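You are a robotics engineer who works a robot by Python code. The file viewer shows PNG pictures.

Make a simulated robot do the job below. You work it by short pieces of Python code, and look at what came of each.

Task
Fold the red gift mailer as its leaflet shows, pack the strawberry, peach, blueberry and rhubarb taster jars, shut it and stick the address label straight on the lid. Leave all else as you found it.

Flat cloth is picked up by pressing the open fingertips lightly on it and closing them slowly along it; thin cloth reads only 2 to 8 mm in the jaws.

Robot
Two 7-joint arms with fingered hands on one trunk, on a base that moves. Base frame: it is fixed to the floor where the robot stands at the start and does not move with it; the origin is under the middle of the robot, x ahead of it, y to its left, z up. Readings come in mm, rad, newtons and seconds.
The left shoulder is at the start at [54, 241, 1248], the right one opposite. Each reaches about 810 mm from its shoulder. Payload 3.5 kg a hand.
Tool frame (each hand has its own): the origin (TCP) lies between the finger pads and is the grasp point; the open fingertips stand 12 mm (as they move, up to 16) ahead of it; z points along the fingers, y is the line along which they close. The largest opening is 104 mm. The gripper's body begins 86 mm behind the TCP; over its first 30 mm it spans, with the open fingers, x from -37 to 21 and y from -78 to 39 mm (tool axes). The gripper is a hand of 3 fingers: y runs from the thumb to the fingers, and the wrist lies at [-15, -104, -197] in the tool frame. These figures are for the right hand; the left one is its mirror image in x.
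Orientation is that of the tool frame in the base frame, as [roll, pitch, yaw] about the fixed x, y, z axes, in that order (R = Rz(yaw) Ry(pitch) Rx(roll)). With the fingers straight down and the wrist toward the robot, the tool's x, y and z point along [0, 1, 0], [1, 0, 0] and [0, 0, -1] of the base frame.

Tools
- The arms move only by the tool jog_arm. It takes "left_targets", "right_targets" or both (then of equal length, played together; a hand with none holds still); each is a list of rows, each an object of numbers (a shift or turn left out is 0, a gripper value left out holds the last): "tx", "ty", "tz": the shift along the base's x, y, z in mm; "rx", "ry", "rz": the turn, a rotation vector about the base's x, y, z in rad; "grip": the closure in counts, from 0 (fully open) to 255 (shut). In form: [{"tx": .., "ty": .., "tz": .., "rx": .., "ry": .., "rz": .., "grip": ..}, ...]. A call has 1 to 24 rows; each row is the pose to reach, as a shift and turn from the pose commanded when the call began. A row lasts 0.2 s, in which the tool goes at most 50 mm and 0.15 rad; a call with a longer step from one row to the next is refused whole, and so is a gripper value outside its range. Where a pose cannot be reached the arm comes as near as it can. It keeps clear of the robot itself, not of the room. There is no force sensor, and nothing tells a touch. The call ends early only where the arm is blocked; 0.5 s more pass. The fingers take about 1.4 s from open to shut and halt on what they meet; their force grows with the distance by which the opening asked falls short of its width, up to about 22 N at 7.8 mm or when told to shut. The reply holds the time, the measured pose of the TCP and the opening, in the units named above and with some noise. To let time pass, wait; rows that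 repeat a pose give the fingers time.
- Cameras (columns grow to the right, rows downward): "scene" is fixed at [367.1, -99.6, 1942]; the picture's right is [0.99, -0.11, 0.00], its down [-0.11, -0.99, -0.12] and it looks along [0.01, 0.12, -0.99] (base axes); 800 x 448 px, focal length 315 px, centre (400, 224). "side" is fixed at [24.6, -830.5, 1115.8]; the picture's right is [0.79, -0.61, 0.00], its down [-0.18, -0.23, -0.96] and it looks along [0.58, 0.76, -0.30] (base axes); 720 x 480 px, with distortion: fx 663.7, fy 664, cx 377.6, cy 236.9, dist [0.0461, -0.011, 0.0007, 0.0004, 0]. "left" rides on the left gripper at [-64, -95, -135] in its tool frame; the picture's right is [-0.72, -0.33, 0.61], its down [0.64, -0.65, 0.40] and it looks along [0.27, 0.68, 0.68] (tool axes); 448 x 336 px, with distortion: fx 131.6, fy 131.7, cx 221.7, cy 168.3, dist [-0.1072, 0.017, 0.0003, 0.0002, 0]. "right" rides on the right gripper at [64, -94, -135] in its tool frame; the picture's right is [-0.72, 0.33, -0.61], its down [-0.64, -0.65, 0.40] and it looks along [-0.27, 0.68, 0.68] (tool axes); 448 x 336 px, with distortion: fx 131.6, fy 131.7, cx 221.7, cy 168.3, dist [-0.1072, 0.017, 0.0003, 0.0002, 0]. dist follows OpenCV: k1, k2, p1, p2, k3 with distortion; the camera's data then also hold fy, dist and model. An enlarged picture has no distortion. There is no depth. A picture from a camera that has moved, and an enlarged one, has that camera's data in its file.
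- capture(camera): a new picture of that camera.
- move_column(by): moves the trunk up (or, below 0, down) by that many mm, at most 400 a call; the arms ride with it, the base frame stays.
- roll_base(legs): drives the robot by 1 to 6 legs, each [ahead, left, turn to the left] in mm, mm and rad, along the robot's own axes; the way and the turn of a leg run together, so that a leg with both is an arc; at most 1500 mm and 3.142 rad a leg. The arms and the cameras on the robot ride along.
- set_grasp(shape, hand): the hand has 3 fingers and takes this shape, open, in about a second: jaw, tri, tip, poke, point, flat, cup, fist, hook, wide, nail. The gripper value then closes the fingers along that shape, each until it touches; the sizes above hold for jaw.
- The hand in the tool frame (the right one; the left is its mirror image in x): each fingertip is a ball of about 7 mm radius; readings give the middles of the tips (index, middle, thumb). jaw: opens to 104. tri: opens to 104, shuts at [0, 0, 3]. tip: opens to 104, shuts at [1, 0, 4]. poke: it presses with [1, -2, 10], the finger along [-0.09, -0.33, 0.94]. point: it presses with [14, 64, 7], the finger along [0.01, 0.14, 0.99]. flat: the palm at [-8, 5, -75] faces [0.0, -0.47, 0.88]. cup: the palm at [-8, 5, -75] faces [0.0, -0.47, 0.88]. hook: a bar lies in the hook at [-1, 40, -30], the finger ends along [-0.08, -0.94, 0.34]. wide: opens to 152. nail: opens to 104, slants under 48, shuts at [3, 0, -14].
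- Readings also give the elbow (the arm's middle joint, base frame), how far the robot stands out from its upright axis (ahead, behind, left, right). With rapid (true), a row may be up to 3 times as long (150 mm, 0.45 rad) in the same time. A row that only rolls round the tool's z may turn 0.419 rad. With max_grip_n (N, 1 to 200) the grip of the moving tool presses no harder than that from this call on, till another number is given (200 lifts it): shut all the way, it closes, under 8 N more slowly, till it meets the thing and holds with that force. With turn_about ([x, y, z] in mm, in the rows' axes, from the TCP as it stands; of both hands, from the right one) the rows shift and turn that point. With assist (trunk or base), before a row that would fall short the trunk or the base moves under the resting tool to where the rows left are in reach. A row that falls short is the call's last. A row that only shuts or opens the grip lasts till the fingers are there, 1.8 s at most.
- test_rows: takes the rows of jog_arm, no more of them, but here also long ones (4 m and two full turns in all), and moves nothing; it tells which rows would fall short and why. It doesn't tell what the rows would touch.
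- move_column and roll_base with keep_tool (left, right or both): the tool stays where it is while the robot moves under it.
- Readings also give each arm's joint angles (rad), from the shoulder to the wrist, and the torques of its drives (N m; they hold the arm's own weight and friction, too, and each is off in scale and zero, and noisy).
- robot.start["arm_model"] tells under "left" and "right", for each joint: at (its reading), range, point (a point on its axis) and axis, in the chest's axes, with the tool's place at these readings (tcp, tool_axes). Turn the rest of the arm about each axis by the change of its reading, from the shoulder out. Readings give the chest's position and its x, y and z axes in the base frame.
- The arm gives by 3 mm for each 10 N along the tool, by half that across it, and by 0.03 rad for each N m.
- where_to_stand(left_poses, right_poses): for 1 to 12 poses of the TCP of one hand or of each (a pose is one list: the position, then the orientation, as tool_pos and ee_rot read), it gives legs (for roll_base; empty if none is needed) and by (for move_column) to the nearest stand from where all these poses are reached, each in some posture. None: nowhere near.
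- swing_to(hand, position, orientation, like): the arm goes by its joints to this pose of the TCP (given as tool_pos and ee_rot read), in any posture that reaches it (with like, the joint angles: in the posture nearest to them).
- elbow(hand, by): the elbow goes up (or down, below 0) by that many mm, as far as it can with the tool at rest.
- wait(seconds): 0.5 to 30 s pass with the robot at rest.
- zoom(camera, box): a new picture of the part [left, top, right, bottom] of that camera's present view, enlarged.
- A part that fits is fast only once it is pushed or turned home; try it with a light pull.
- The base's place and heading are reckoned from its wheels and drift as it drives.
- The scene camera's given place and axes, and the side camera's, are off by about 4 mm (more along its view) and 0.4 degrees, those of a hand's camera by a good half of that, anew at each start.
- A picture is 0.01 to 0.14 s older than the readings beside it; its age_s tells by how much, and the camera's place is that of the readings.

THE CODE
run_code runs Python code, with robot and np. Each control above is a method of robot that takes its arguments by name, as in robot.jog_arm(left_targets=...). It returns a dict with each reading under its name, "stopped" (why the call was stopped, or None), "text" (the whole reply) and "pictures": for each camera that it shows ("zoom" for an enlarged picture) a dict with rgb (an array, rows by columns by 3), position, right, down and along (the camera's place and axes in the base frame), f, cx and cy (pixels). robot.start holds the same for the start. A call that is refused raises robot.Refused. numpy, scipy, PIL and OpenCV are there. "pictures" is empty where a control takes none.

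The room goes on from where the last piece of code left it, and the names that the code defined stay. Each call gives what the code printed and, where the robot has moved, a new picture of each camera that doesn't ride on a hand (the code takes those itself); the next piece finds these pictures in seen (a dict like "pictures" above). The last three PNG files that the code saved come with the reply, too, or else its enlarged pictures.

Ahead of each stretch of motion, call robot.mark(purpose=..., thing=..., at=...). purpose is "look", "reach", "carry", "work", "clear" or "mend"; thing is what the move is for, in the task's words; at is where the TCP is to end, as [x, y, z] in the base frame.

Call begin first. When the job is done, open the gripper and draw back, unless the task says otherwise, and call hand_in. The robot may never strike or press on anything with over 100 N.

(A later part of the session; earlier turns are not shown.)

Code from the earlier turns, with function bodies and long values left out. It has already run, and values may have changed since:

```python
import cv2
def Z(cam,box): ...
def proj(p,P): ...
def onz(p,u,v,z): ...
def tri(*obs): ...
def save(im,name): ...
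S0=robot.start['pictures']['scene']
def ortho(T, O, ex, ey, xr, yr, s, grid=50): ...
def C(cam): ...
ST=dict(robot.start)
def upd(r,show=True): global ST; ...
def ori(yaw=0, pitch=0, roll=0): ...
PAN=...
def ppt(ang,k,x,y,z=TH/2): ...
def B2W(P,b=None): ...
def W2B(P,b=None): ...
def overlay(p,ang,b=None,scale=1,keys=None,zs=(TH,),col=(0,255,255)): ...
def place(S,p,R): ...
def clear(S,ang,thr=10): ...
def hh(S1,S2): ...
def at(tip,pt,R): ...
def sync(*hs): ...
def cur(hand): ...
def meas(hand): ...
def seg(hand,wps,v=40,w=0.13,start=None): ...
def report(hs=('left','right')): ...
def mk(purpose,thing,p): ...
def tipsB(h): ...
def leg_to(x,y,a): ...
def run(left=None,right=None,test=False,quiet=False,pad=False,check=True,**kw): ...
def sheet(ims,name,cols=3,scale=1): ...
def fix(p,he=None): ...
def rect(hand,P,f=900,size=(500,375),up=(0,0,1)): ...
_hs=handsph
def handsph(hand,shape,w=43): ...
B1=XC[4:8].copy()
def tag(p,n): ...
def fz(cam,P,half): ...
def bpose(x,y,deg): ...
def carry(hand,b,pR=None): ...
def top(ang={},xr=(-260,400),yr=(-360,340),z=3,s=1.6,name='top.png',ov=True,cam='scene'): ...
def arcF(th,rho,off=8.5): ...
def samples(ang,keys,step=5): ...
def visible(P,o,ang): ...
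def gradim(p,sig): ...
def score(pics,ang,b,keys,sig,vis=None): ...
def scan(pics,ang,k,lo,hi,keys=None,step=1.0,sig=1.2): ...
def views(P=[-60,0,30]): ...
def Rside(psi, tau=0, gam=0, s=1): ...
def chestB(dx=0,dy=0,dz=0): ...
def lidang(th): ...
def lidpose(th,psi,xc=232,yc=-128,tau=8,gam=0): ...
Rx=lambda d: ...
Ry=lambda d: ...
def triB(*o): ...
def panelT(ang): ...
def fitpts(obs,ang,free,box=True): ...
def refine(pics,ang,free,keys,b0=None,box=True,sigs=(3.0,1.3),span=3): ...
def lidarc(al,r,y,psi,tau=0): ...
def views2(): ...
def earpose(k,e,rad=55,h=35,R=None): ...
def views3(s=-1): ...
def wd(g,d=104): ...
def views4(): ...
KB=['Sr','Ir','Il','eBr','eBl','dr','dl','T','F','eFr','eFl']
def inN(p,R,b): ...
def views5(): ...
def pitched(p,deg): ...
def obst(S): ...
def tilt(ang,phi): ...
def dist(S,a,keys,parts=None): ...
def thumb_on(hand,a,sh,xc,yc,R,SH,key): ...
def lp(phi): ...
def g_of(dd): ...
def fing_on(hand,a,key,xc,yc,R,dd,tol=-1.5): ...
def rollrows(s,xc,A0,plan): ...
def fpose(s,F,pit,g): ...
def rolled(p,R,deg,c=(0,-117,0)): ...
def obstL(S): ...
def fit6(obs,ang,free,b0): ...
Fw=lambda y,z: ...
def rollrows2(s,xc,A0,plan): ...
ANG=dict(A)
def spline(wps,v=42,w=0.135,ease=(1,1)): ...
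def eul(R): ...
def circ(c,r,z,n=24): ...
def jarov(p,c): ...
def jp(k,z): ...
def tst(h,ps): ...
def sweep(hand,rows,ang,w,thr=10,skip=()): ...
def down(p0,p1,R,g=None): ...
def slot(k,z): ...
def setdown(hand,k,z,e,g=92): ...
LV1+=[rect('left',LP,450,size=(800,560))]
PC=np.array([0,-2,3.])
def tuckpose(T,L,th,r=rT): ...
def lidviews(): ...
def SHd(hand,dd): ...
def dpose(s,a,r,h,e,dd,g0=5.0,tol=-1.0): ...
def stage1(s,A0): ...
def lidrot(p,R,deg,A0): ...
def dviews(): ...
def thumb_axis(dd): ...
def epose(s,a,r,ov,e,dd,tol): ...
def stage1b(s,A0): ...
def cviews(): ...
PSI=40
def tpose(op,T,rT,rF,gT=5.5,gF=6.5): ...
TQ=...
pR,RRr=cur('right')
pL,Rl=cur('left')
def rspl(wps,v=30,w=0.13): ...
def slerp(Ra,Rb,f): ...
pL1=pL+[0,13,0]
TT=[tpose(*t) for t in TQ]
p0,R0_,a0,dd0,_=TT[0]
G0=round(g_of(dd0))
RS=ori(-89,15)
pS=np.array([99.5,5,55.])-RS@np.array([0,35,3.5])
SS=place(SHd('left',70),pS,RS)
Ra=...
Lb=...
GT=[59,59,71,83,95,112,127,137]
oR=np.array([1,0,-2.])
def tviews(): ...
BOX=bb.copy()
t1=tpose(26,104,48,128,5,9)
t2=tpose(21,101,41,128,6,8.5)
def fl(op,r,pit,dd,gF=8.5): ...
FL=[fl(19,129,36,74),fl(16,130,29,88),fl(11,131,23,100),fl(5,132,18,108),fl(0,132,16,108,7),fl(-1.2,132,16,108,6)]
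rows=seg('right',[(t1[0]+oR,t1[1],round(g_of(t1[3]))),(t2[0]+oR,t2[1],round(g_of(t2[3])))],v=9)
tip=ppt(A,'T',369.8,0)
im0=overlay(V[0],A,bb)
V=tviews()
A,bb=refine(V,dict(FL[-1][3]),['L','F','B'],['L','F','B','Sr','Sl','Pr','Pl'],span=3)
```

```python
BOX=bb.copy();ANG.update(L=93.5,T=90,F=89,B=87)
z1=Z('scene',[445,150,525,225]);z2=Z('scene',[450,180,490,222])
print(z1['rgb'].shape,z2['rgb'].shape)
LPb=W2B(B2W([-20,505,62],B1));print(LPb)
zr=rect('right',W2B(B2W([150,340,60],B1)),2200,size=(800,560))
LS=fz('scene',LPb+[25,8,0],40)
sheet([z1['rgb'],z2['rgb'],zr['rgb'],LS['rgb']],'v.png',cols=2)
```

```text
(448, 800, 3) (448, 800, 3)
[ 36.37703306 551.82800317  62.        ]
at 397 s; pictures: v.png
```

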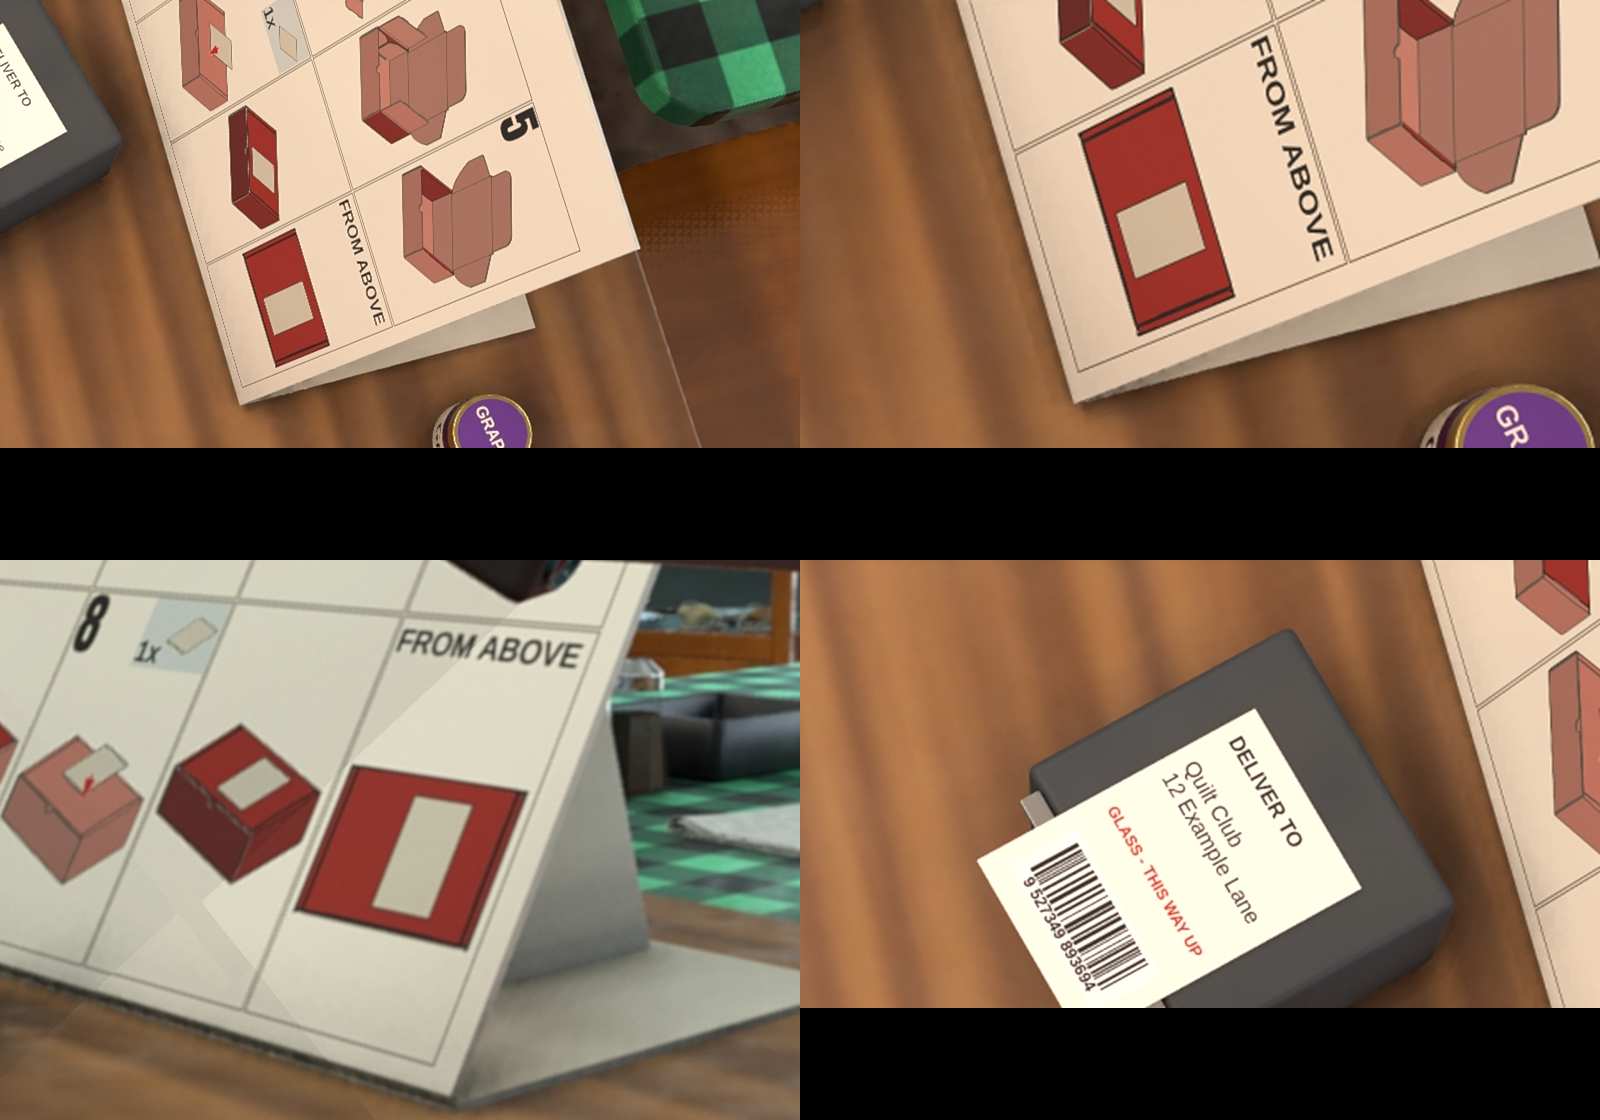

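```python
import inspect
report()
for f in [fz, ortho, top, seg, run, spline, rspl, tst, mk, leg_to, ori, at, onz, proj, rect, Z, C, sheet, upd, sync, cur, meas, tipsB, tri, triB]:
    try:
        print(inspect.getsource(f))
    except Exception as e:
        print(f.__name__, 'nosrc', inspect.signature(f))
```

```text
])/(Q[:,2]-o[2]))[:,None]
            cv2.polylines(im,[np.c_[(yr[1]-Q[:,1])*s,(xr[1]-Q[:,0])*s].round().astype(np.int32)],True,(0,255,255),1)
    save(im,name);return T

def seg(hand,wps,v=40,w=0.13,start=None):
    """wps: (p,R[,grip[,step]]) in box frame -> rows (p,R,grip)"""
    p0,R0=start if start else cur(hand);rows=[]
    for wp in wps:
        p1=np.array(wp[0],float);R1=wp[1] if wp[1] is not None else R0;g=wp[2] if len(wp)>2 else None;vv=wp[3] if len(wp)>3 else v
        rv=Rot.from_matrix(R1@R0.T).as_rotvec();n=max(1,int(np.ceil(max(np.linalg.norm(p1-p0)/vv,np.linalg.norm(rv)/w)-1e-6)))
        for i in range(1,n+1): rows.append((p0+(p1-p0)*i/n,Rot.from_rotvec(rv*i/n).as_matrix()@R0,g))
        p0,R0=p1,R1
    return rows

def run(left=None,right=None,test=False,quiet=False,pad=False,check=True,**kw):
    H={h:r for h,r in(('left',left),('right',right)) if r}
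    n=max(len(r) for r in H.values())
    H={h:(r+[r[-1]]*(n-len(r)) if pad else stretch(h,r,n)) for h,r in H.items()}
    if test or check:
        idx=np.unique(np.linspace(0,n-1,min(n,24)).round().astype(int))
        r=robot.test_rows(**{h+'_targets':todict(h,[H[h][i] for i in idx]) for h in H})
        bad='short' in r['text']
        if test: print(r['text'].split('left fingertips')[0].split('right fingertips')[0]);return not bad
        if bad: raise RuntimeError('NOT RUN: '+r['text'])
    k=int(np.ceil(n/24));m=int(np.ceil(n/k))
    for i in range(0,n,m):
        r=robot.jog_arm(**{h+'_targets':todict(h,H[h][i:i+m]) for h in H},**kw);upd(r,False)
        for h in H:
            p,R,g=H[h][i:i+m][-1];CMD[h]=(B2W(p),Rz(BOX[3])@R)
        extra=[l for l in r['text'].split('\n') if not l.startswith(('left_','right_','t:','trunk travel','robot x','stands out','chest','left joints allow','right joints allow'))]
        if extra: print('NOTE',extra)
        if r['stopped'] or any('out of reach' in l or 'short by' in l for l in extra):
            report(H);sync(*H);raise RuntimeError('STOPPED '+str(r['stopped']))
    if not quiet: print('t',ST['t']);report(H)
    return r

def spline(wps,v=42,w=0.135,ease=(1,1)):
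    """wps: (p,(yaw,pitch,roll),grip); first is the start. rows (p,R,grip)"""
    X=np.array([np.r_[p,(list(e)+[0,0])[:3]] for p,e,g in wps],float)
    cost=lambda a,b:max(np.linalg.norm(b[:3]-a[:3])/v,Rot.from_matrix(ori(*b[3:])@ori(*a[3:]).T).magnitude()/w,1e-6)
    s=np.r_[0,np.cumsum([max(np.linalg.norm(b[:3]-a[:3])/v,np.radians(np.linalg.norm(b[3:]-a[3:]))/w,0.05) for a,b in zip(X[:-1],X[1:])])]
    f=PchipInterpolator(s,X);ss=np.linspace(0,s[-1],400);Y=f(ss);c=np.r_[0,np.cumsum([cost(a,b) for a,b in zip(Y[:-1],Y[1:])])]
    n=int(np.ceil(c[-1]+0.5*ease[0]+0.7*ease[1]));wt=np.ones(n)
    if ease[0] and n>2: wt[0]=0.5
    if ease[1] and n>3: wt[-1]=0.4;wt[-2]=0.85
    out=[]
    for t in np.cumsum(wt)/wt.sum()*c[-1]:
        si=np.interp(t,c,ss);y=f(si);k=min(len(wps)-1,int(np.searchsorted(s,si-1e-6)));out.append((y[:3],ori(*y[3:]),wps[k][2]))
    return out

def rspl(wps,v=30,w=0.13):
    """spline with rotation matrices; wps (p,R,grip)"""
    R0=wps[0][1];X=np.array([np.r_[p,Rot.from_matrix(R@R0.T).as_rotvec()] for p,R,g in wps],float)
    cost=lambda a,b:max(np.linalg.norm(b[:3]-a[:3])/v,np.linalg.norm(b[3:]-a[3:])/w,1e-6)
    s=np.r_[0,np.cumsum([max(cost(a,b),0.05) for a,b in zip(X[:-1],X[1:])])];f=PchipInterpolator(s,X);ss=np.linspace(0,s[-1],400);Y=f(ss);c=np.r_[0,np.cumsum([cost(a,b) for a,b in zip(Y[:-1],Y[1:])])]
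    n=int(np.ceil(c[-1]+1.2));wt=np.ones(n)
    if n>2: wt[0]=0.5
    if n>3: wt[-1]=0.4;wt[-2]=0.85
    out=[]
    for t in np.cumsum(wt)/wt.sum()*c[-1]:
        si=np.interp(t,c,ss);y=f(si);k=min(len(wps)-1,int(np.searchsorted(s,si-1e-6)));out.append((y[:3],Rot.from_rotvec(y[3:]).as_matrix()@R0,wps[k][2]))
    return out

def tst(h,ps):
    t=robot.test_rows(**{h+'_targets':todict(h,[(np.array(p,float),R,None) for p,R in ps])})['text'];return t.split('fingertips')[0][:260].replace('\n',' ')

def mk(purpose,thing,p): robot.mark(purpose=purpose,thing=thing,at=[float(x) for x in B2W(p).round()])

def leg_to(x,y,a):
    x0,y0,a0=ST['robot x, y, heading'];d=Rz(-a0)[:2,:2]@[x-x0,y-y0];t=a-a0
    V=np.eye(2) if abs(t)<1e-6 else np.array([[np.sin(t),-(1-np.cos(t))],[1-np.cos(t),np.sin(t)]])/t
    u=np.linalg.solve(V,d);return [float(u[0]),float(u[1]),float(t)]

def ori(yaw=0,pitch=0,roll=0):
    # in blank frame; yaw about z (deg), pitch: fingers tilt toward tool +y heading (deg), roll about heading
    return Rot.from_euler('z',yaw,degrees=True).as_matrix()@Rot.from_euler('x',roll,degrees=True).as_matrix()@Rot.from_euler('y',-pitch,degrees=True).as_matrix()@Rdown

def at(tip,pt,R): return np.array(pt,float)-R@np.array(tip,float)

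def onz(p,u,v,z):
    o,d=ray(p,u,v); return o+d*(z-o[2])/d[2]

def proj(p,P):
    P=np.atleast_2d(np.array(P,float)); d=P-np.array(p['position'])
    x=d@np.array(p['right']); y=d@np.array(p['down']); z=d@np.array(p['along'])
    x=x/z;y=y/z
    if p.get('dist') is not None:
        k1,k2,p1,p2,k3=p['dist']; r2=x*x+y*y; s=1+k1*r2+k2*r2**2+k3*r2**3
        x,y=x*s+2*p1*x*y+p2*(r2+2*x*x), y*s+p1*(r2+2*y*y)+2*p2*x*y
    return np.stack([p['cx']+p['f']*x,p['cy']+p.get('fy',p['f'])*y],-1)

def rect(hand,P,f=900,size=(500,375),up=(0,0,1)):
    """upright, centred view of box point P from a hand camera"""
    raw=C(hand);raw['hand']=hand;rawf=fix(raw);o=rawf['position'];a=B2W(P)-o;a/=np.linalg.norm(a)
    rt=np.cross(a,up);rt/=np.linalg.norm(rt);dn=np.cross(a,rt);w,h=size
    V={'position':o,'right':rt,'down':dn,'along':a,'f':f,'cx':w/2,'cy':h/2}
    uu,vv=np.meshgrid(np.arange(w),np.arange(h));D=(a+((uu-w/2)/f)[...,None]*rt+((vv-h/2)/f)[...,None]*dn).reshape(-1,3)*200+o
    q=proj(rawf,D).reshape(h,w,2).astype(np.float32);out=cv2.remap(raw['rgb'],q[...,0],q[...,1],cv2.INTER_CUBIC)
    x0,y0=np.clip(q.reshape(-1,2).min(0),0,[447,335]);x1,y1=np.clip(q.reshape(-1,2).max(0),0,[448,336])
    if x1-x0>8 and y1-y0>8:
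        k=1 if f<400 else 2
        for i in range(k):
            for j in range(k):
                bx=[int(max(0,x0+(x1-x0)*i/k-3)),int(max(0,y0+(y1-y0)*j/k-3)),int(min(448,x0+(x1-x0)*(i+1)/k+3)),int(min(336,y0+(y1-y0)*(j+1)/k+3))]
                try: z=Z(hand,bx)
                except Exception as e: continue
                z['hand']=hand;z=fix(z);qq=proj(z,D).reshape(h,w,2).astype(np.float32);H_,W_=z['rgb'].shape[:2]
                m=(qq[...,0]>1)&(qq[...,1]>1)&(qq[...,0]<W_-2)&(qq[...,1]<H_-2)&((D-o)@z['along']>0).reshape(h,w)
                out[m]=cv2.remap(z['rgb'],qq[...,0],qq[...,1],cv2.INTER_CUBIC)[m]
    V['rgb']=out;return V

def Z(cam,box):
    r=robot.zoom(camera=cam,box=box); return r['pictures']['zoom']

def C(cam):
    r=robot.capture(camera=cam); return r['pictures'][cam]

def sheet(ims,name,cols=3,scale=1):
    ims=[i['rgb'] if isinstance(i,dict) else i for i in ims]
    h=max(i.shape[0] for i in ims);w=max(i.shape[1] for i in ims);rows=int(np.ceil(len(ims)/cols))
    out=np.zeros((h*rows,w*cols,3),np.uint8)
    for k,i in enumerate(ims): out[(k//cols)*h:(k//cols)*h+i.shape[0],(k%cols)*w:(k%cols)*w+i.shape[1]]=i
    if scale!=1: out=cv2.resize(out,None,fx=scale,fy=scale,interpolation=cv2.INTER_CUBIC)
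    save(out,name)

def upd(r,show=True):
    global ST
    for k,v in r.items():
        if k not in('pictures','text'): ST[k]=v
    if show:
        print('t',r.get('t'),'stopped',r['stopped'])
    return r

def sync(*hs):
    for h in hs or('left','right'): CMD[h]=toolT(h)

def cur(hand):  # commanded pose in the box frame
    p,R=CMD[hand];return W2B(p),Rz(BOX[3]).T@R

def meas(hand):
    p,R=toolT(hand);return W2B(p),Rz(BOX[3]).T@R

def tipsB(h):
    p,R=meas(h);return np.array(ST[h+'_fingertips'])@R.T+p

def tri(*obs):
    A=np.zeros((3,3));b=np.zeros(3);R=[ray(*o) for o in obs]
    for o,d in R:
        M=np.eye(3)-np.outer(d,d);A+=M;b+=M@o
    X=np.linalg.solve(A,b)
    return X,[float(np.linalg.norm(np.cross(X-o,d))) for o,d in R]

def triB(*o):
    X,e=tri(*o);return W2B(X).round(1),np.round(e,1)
at 397 s; pictures: none, as the robot has not moved
```

```python
report()
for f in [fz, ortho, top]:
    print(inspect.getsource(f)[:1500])
print('BOX',BOX,'B1',B1)
s=C('scene');sd=C('side')
save(cv2.resize(s['rgb'],None,fx=1.6,fy=1.6,interpolation=cv2.INTER_CUBIC),'s.png');save(sd['rgb'],'sd.png')
print(proj(s,B2W(LPb)),proj(sd,B2W(LPb)))
LS2=fz('scene',np.array([60,562,62.]),110);save(LS2['rgb'],'ls.png')
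```

```text
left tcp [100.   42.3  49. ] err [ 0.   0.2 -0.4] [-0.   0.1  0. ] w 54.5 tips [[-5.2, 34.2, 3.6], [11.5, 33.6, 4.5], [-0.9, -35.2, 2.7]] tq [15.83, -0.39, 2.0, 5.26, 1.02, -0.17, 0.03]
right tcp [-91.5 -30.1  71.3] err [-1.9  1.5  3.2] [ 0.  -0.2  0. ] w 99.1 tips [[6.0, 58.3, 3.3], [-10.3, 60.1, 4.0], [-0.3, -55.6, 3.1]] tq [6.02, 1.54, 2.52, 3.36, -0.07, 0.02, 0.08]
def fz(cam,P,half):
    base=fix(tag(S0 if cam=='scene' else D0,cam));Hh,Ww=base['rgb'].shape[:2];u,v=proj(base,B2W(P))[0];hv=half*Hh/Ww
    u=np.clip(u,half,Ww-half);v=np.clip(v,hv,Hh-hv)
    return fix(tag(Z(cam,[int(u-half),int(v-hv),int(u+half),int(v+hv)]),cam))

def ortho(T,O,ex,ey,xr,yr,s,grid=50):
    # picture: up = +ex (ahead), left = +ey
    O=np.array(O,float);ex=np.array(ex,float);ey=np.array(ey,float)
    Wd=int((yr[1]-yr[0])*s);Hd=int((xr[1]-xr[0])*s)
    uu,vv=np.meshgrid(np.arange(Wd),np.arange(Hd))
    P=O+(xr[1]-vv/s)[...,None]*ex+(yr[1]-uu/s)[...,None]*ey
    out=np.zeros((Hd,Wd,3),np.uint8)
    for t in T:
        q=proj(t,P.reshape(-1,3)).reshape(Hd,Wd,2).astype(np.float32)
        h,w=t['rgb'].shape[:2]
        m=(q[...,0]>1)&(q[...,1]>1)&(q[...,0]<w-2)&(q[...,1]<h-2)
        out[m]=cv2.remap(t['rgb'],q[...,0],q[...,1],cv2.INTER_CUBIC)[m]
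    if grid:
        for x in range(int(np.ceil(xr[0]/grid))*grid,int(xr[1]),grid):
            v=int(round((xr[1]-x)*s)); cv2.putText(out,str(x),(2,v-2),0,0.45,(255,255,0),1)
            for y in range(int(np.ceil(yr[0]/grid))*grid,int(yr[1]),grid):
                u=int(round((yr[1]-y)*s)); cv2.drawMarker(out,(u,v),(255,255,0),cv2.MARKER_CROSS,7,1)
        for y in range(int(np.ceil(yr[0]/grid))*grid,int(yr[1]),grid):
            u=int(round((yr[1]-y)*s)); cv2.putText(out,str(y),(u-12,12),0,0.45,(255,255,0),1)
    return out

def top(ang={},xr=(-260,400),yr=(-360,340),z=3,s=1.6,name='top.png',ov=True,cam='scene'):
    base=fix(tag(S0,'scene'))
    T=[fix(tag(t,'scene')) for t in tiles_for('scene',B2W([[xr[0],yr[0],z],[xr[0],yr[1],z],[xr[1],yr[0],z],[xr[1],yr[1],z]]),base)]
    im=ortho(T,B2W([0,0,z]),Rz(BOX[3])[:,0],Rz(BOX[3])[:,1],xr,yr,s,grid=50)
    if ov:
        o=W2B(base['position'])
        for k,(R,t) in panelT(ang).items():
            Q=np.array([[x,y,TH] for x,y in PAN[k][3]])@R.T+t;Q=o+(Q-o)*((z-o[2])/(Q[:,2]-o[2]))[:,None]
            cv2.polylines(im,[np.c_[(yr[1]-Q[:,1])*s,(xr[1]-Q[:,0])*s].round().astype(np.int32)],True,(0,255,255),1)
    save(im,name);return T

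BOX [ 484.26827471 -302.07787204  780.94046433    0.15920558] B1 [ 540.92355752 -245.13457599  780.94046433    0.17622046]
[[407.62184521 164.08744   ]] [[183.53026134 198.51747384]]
at 397 s; pictures: s.png, sd.png, ls.png
```

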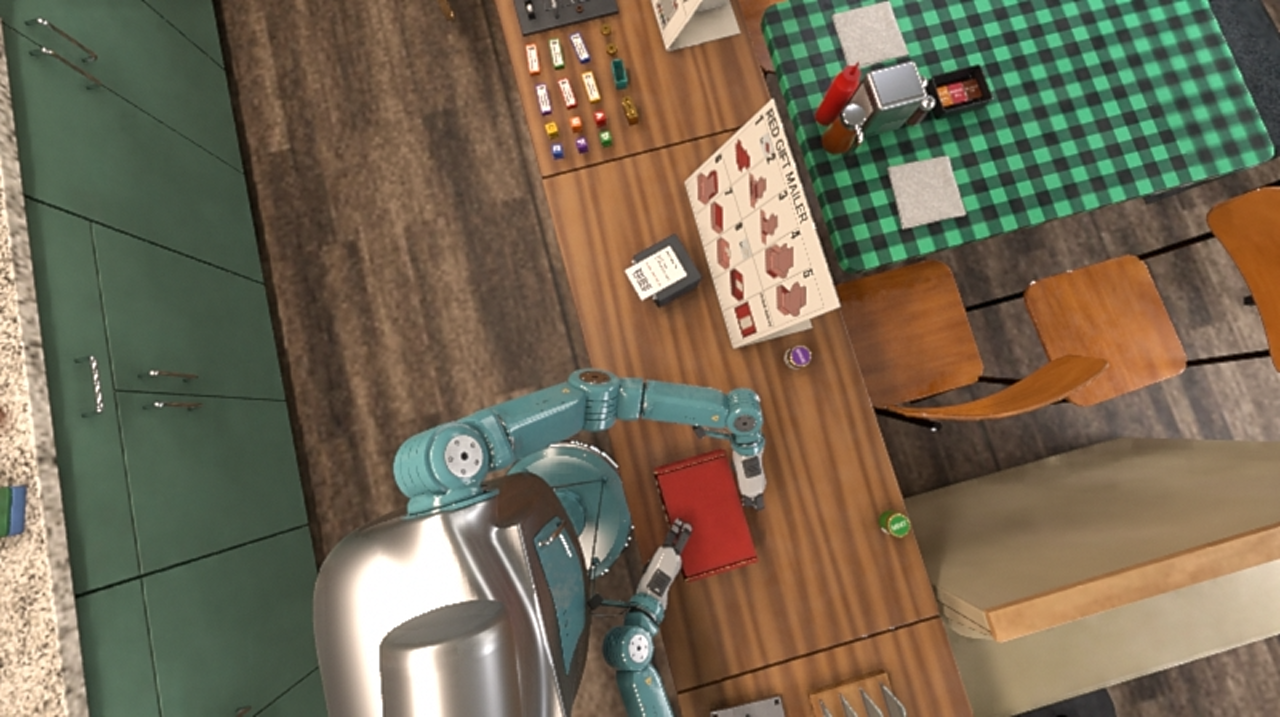

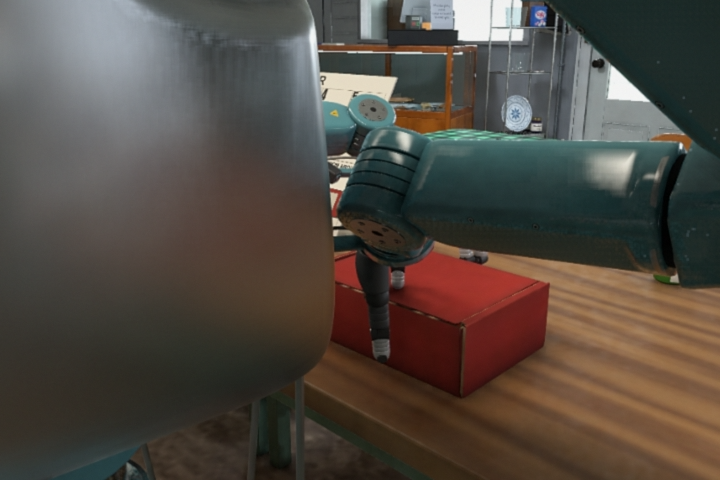

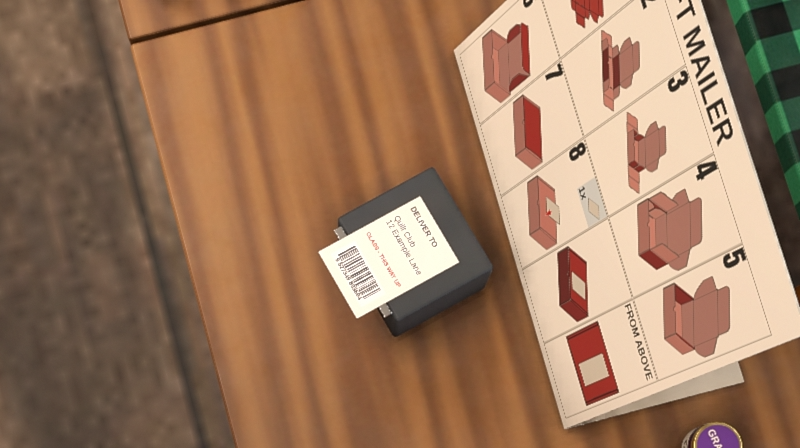

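```python
base=fix(tag(S0,'scene'))
LS3=fix(tag(Z('scene',[380,143,455,194]),'scene'));print(LS3['rgb'].shape,LS3['f']);save(LS3['rgb'],'ls3.png')
LF=fix(tag(Z('scene',[445,155,505,220]),'scene'));save(np.ascontiguousarray(np.rot90(LF['rgb'])),'lf.png');print(LF['rgb'].shape)
print(type(LV1), len(LV1) if hasattr(LV1,'__len__') else None)
if isinstance(LV1,dict): print(LV1.keys())
```

```text
(448, 800, 3) 2770.7
(448, 800, 3)
<class 'list'> 2
at 397 s; pictures: ls3.png, lf.png
```

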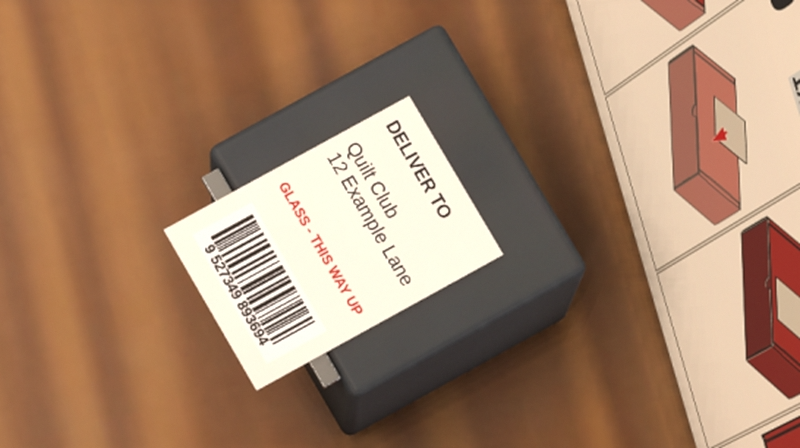

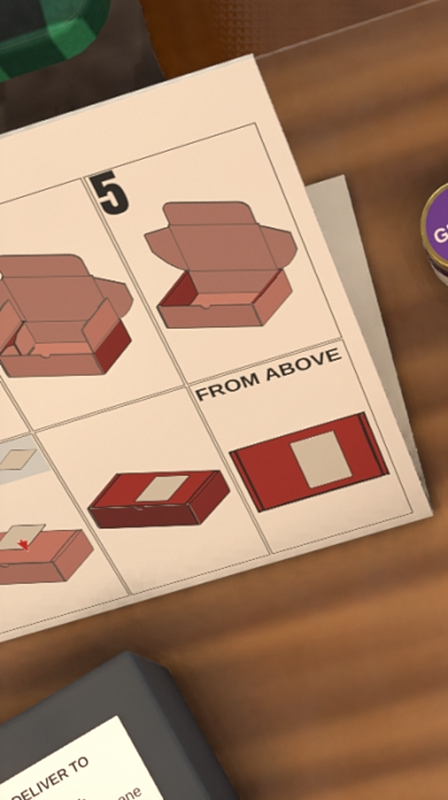

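```python
LF2=fix(tag(Z('scene',[452,186,480,214]),'scene'));im=np.ascontiguousarray(np.rot90(LF2['rgb']));print(im.shape,LF2['f'])
save(cv2.resize(im,None,fx=1.5,fy=1.5,interpolation=cv2.INTER_CUBIC),'lf2.png')
# label corners by line fit on the white mask
def quad(im,mask,c0):
    g=mask.astype(np.float32);c0=np.array(c0,float);L=[]
    from scipy.ndimage import map_coordinates as mc
    for i in range(4):
        a,b=c0[i],c0[(i+1)%4];d=(b-a)/np.linalg.norm(b-a);n=np.array([-d[1],d[0]]);pts=[]
        for t in np.linspace(0.08,0.92,40):
            p=a+(b-a)*t;ss=np.linspace(-6,6,49);v=mc(g,[(p[1]+ss*n[1]),(p[0]+ss*n[0])],order=1);dv=np.abs(np.gradient(v));w=dv**2;pts.append(p+n*(w@ss)/w.sum())
        pts=np.array(pts);vx,vy,x0,y0=cv2.fitLine(pts.astype(np.float32),cv2.DIST_HUBER,0,0.01,0.01).ravel();L.append((np.array([x0,y0]),np.array([vx,vy])))
    out=[]
    for i in range(4):
        (p,d),(q,e)=L[i-1],L[i];t=np.linalg.solve(np.c_[d,-e],q-p);out.append(p+d*t[0])
    return np.array(out)
LC=quad(LS3['rgb'],LS3['rgb'][...,2],[(164,229),(409,96),(504,255),(257,390)]);print(LC)
for z in (50,55,60,65,70):
    P=np.array([W2B(onz(LS3,u,v,BOX[2]+z)) for u,v in LC]);e=np.roll(P,-1,0)-P
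    print(z,P[:,:2].round(1).tolist(),np.linalg.norm(e,axis=1).round(1),np.degrees(np.arctan2(e[:,1],e[:,0])).round(2))
for i,v in enumerate(LV1): print(v.keys(),v['rgb'].shape,W2B(v['position']))
sheet(LV1,'lv1.png',2)
```

```text
(800, 448, 3) 5046.6
[[162.74197 229.24834]
 [408.80124  95.11791]
 [503.13535 254.1657 ]
 [256.01215 390.35464]]
50 [[-25.9, 561.3], [87.2, 590.0], [106.6, 514.6], [-6.5, 485.8]] [116.7  77.9 116.7  78. ] [  14.25  -75.62 -165.71  104.42]
55 [[-26.1, 559.8], [86.5, 588.4], [105.7, 513.3], [-6.8, 484.6]] [116.2  77.5 116.1  77.6] [  14.25  -75.62 -165.71  104.42]
60 [[-26.4, 558.2], [85.7, 586.7], [104.9, 512.0], [-7.1, 483.4]] [115.7  77.2 115.6  77.3] [  14.25  -75.62 -165.71  104.42]
65 [[-26.6, 556.7], [85.0, 585.1], [104.1, 510.7], [-7.5, 482.3]] [115.1  76.8 115.1  76.9] [  14.25  -75.62 -165.71  104.42]
70 [[-26.8, 555.2], [84.2, 583.4], [103.2, 509.4], [-7.8, 481.1]] [114.6  76.5 114.6  76.6] [  14.25  -75.62 -165.71  104.42]
dict_keys(['position', 'right', 'down', 'along', 'f', 'cx', 'cy', 'rgb']) (560, 800, 3) [-159.52649847  421.58698398  275.68708589]
dict_keys(['position', 'right', 'down', 'along', 'f', 'cx', 'cy', 'rgb']) (560, 800, 3) [-142.88950872  598.72827901  157.67734703]
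at 397 s; pictures: lf2.png, lv1.png
```

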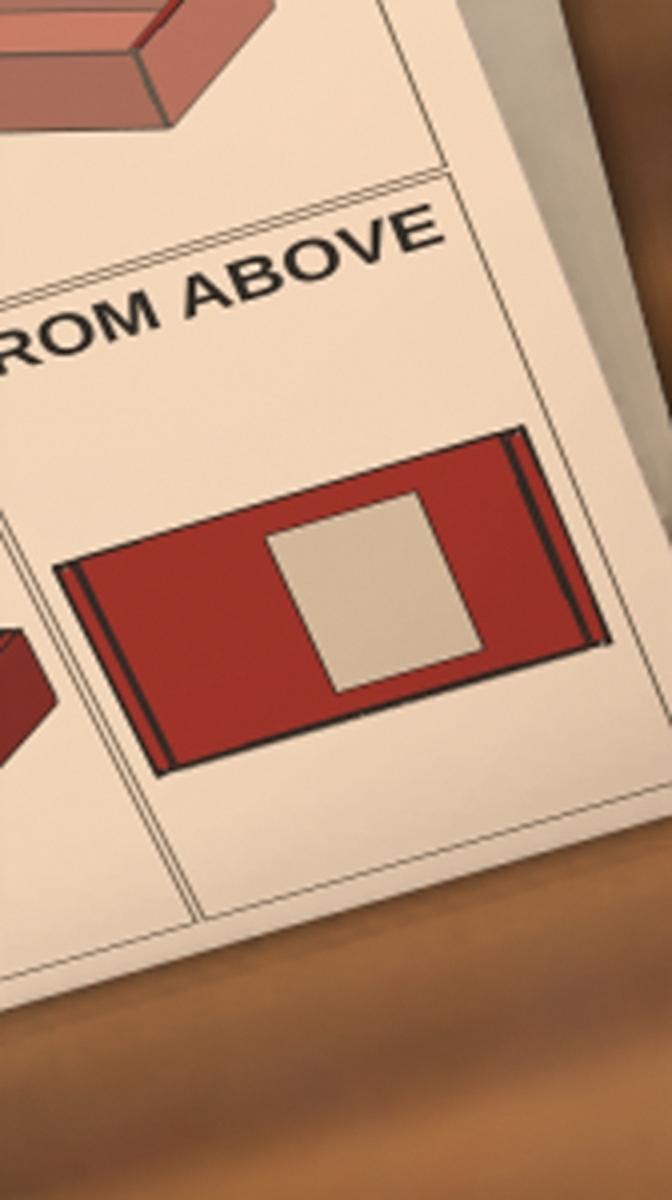

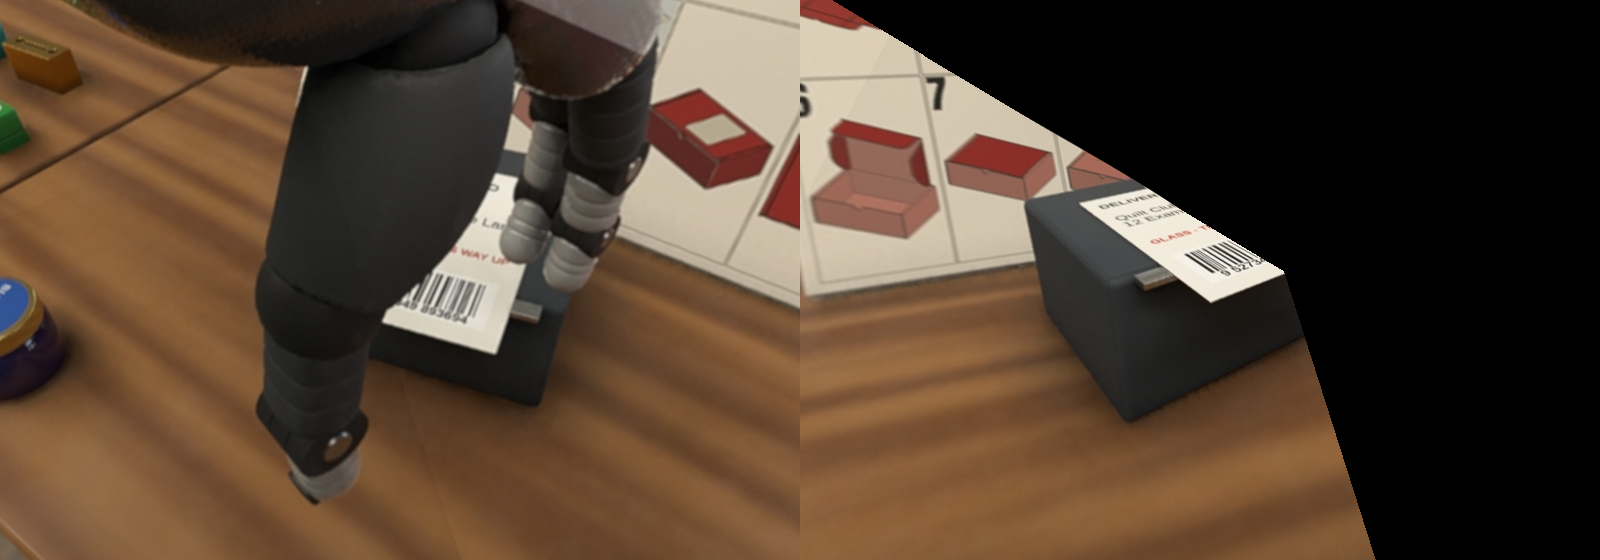

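```python
print('near-left',triB((LS3,*LC[0]),(LV1[1],411,303)))
print('far-left',triB((LS3,*LC[1]),(LV1[1],280,203)))
print('near-right',triB((LS3,*LC[3]),(LV1[0],497,355)))
print('plate L',triB((LS3,202.5,178),(LV1[1],345,286)))
print('plate R',triB((LS3,327,387),(LV1[0],541,320)))
print('disp base NL',W2B(onz(LV1[1],328,421,BOX[2])),'NR',W2B(onz(LV1[0],540,405,BOX[2])),W2B(onz(LS3,349,434,BOX[2])))
# leaflet homography
src=np.array([(56,567),(523,427),(609,641),(160,774)],np.float32)
print([ (k,np.array(PAN[k][3]).min(0),np.array(PAN[k][3]).max(0)) for k in PAN if k in('L','F','B','Sr','Sl','Pr','Pl','Bo','O')], PAN.keys())
for W_,D_ in ((240,156),):
    dst=np.array([(D_/2,W_/2),(D_/2,-W_/2),(-D_/2,-W_/2),(-D_/2,W_/2)],np.float32)
    Hm=cv2.getPerspectiveTransform(src,dst)
    q=cv2.perspectiveTransform(np.array([[(266,537),(416,491),(482,650),(337,693)]],np.float32),Hm)[0];print(q,q.mean(0))
T=top({},xr=(-130,130),yr=(-170,170),z=77,s=3,name='top.png',ov=False)
```

```text
near-left (array([-27.5, 552.5,  77.3]), array([0.6, 0.6]))
far-left (array([ 83. , 580.5,  77.1]), array([0.6, 0.6]))
near-right (array([ -7.9, 480.5,  72. ]), array([0.1, 0.1]))
plate L (array([ -6.4, 569.4,  75.5]), array([0.5, 0.5]))
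plate R (array([ 20.1, 474.9,  70.2]), array([0.1, 0.1]))
disp base NL [  4.2851916  578.85605064   0.        ] NR [ 30.26846742 468.35635194   0.        ] [ 30.08159448 468.77913607  -0.        ]
[('F', array([-152. , -112.5]), array([-76.5, 112.5])), ('B', array([  76.5, -112.5]), array([152. , 112.5])), ('L', array([ 152. , -105.3]), array([301. , 105.3])), ('Sl', array([-77.7, 115.5]), array([ 77.7, 191.3])), ('Pl', array([-73. , 191.3]), array([ 73., 198.])), ('Sr', array([ -77.7, -191.3]), array([  77.7, -115.5])), ('Pr', array([ -73., -198.]), array([  73. , -191.3]))] dict_keys(['floor', 'F', 'B', 'L', 'T', 'eFl', 'eBl', 'dl', 'Sl', 'Pl', 'Il', 'eFr', 'eBr', 'dr', 'Sr', 'Pr', 'Ir'])
[[ 57.22058   18.506727]
 [ 57.920338 -59.11852 ]
 [-58.64188  -58.227318]
 [-58.633152  18.820137]] [ -0.5335293 -20.004744 ]
at 397 s; pictures: top.png
```

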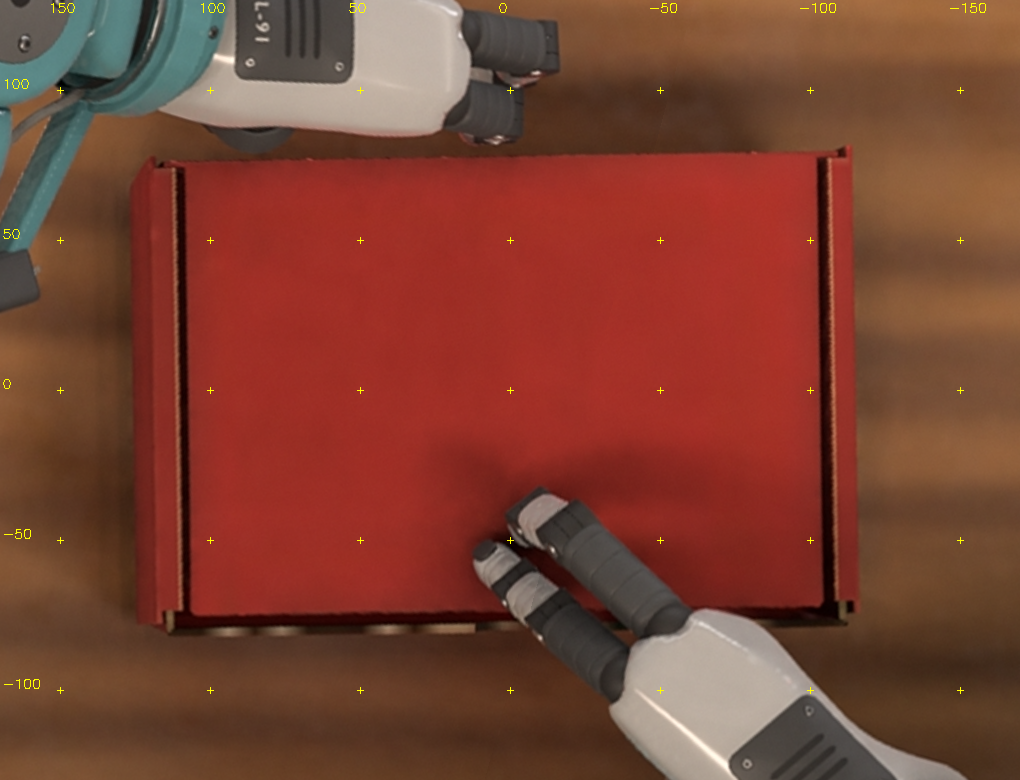

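```python
print(PC, ST['robot x, y, heading'], W2B([*ST['robot x, y, heading'][:2],0]))
for k in ST:
    if 'stands' in k or 'elbow' in k or 'joint' in k: print(k,ST[k])
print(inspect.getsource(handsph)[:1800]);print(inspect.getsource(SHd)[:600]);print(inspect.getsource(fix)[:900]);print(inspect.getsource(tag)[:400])
LE=np.array([-17.9,515.7,75.]);la=14.25;lu=np.array([np.cos(np.radians(la)),np.sin(np.radians(la)),0])
Rp=ori(la,65);pp=at(PC,LE+11*lu,Rp)
print('pick',tst('left',[((60,250,130),ori(-40,35)),(pp-70*lu+[0,0,25],Rp),(pp,Rp),(pp+[0,0,70],ori(la,55))]))
for dx,dy in ((150,0),(120,60),(100,120),(80,180),(150,100),(180,0)):
    d=np.array([dx,dy,0.])
    print(dx,dy,'|',tst('left',[((60,250,130),ori(-40,35)),(np.array([-47,150,160])+d,ori(0,60)),(np.array([-47,-20,140])+d,ori(0,60)),(np.array([-47,-20,102])+d,ori(0,75)),(np.array([-90,-20,102])+d,ori(0,70))]))
```

```text
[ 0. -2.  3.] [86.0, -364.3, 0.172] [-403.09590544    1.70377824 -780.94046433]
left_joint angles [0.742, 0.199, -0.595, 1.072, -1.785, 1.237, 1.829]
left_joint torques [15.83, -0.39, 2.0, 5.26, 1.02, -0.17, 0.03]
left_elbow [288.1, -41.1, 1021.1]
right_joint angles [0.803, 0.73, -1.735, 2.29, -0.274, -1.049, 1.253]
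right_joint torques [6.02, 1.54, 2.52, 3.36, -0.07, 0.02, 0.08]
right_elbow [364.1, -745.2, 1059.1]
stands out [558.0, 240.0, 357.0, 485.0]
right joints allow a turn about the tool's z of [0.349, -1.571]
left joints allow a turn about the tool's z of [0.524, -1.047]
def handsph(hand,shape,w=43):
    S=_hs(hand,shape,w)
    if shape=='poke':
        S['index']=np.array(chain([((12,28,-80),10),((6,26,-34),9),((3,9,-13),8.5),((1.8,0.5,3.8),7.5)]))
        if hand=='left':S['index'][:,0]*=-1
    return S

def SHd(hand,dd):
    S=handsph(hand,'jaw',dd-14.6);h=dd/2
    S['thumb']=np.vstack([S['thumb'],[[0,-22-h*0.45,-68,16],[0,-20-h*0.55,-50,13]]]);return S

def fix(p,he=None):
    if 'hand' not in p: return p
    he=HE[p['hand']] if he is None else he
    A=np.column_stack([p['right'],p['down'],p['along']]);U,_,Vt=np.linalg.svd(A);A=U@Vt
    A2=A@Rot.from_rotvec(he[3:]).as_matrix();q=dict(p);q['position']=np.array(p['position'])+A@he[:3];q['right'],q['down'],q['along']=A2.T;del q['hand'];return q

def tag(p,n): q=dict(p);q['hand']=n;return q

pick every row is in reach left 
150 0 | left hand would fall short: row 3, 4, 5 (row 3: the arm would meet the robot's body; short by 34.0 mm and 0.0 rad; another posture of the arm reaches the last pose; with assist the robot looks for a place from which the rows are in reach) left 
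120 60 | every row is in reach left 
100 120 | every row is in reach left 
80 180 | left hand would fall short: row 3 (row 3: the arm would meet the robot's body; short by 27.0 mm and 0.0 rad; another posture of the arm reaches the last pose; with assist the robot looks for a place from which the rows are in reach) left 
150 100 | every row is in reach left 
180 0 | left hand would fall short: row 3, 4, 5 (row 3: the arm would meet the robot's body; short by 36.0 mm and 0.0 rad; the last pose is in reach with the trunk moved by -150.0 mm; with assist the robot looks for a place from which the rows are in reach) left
at 397 s; pictures: scene, side
```

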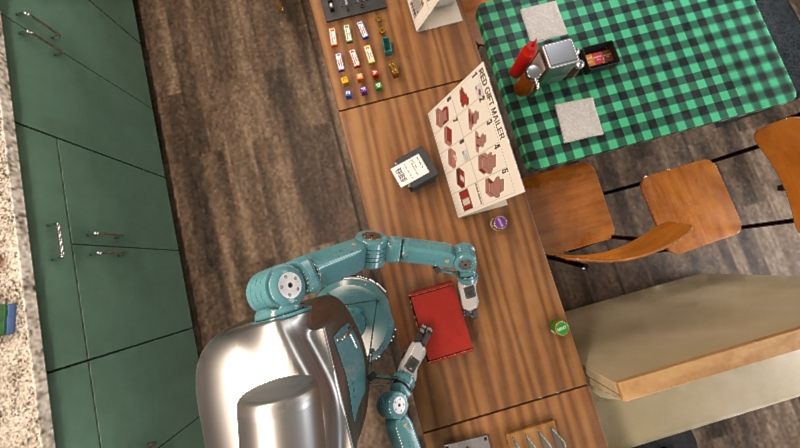

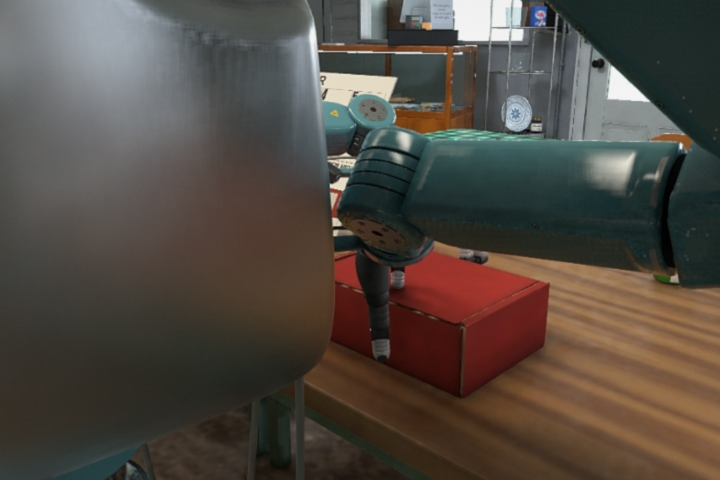

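```python
im=cv2.resize(S0['rgb'],None,fx=1.6,fy=1.6,interpolation=cv2.INTER_CUBIC)
c=B2W([-403-140,2-110,0]);c[2]=0
th=np.linspace(0,2*np.pi,60)
for z,r_ in((0,330),(1100,300)):
    q=proj(S0,np.c_[c[0]+r_*np.cos(th),c[1]+r_*np.sin(th),np.full(60,z)])*1.6;cv2.polylines(im,[q.round().astype(np.int32)],True,(255,255,0),1)
q=proj(S0,[24.6,-830.5,0])[0]*1.6;cv2.drawMarker(im,tuple(int(x) for x in q),(255,0,255),cv2.MARKER_CROSS,15,2)
save(im,'s0.png')
l=C('left');print(proj(l,[24.6,-830.5,1115.8]));save(cv2.resize(l['rgb'],None,fx=2,fy=2,interpolation=cv2.INTER_CUBIC),'l.png')
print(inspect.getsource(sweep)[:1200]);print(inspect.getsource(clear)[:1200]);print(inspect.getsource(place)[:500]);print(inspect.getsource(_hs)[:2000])
```

```text
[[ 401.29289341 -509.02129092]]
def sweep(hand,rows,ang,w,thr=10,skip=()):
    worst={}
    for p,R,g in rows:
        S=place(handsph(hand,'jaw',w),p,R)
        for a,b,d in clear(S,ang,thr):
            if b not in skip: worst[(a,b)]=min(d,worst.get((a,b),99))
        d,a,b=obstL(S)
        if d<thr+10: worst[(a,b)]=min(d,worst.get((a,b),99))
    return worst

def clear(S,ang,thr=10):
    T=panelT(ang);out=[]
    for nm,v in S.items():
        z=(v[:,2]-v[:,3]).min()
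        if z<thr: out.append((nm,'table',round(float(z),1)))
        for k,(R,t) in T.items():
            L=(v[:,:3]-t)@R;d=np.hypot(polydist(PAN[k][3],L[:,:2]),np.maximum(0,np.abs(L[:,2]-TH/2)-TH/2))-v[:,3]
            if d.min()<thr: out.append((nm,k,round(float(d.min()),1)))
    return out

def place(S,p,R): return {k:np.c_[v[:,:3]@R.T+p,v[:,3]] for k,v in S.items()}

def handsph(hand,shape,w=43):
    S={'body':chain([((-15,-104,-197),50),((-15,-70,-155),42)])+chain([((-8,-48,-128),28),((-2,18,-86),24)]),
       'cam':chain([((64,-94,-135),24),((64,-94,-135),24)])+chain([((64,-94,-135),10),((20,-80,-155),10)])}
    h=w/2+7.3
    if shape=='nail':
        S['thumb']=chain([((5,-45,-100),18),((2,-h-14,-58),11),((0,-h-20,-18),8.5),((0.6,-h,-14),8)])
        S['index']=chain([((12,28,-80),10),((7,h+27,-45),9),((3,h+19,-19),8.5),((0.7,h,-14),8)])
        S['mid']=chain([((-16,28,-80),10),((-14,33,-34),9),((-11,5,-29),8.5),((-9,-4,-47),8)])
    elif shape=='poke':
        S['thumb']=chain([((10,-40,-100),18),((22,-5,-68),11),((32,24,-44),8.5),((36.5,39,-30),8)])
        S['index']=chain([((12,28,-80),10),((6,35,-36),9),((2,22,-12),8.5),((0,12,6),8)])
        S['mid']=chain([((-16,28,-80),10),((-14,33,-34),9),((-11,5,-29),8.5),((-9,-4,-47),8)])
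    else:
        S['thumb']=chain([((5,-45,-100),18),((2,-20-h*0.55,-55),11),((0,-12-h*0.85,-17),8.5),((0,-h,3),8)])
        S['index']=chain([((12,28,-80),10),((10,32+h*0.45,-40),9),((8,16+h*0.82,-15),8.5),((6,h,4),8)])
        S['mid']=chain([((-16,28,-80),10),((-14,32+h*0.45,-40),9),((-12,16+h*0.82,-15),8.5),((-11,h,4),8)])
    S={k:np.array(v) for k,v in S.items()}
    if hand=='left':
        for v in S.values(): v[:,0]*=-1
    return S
at 397 s; pictures: s0.png, l.png
```

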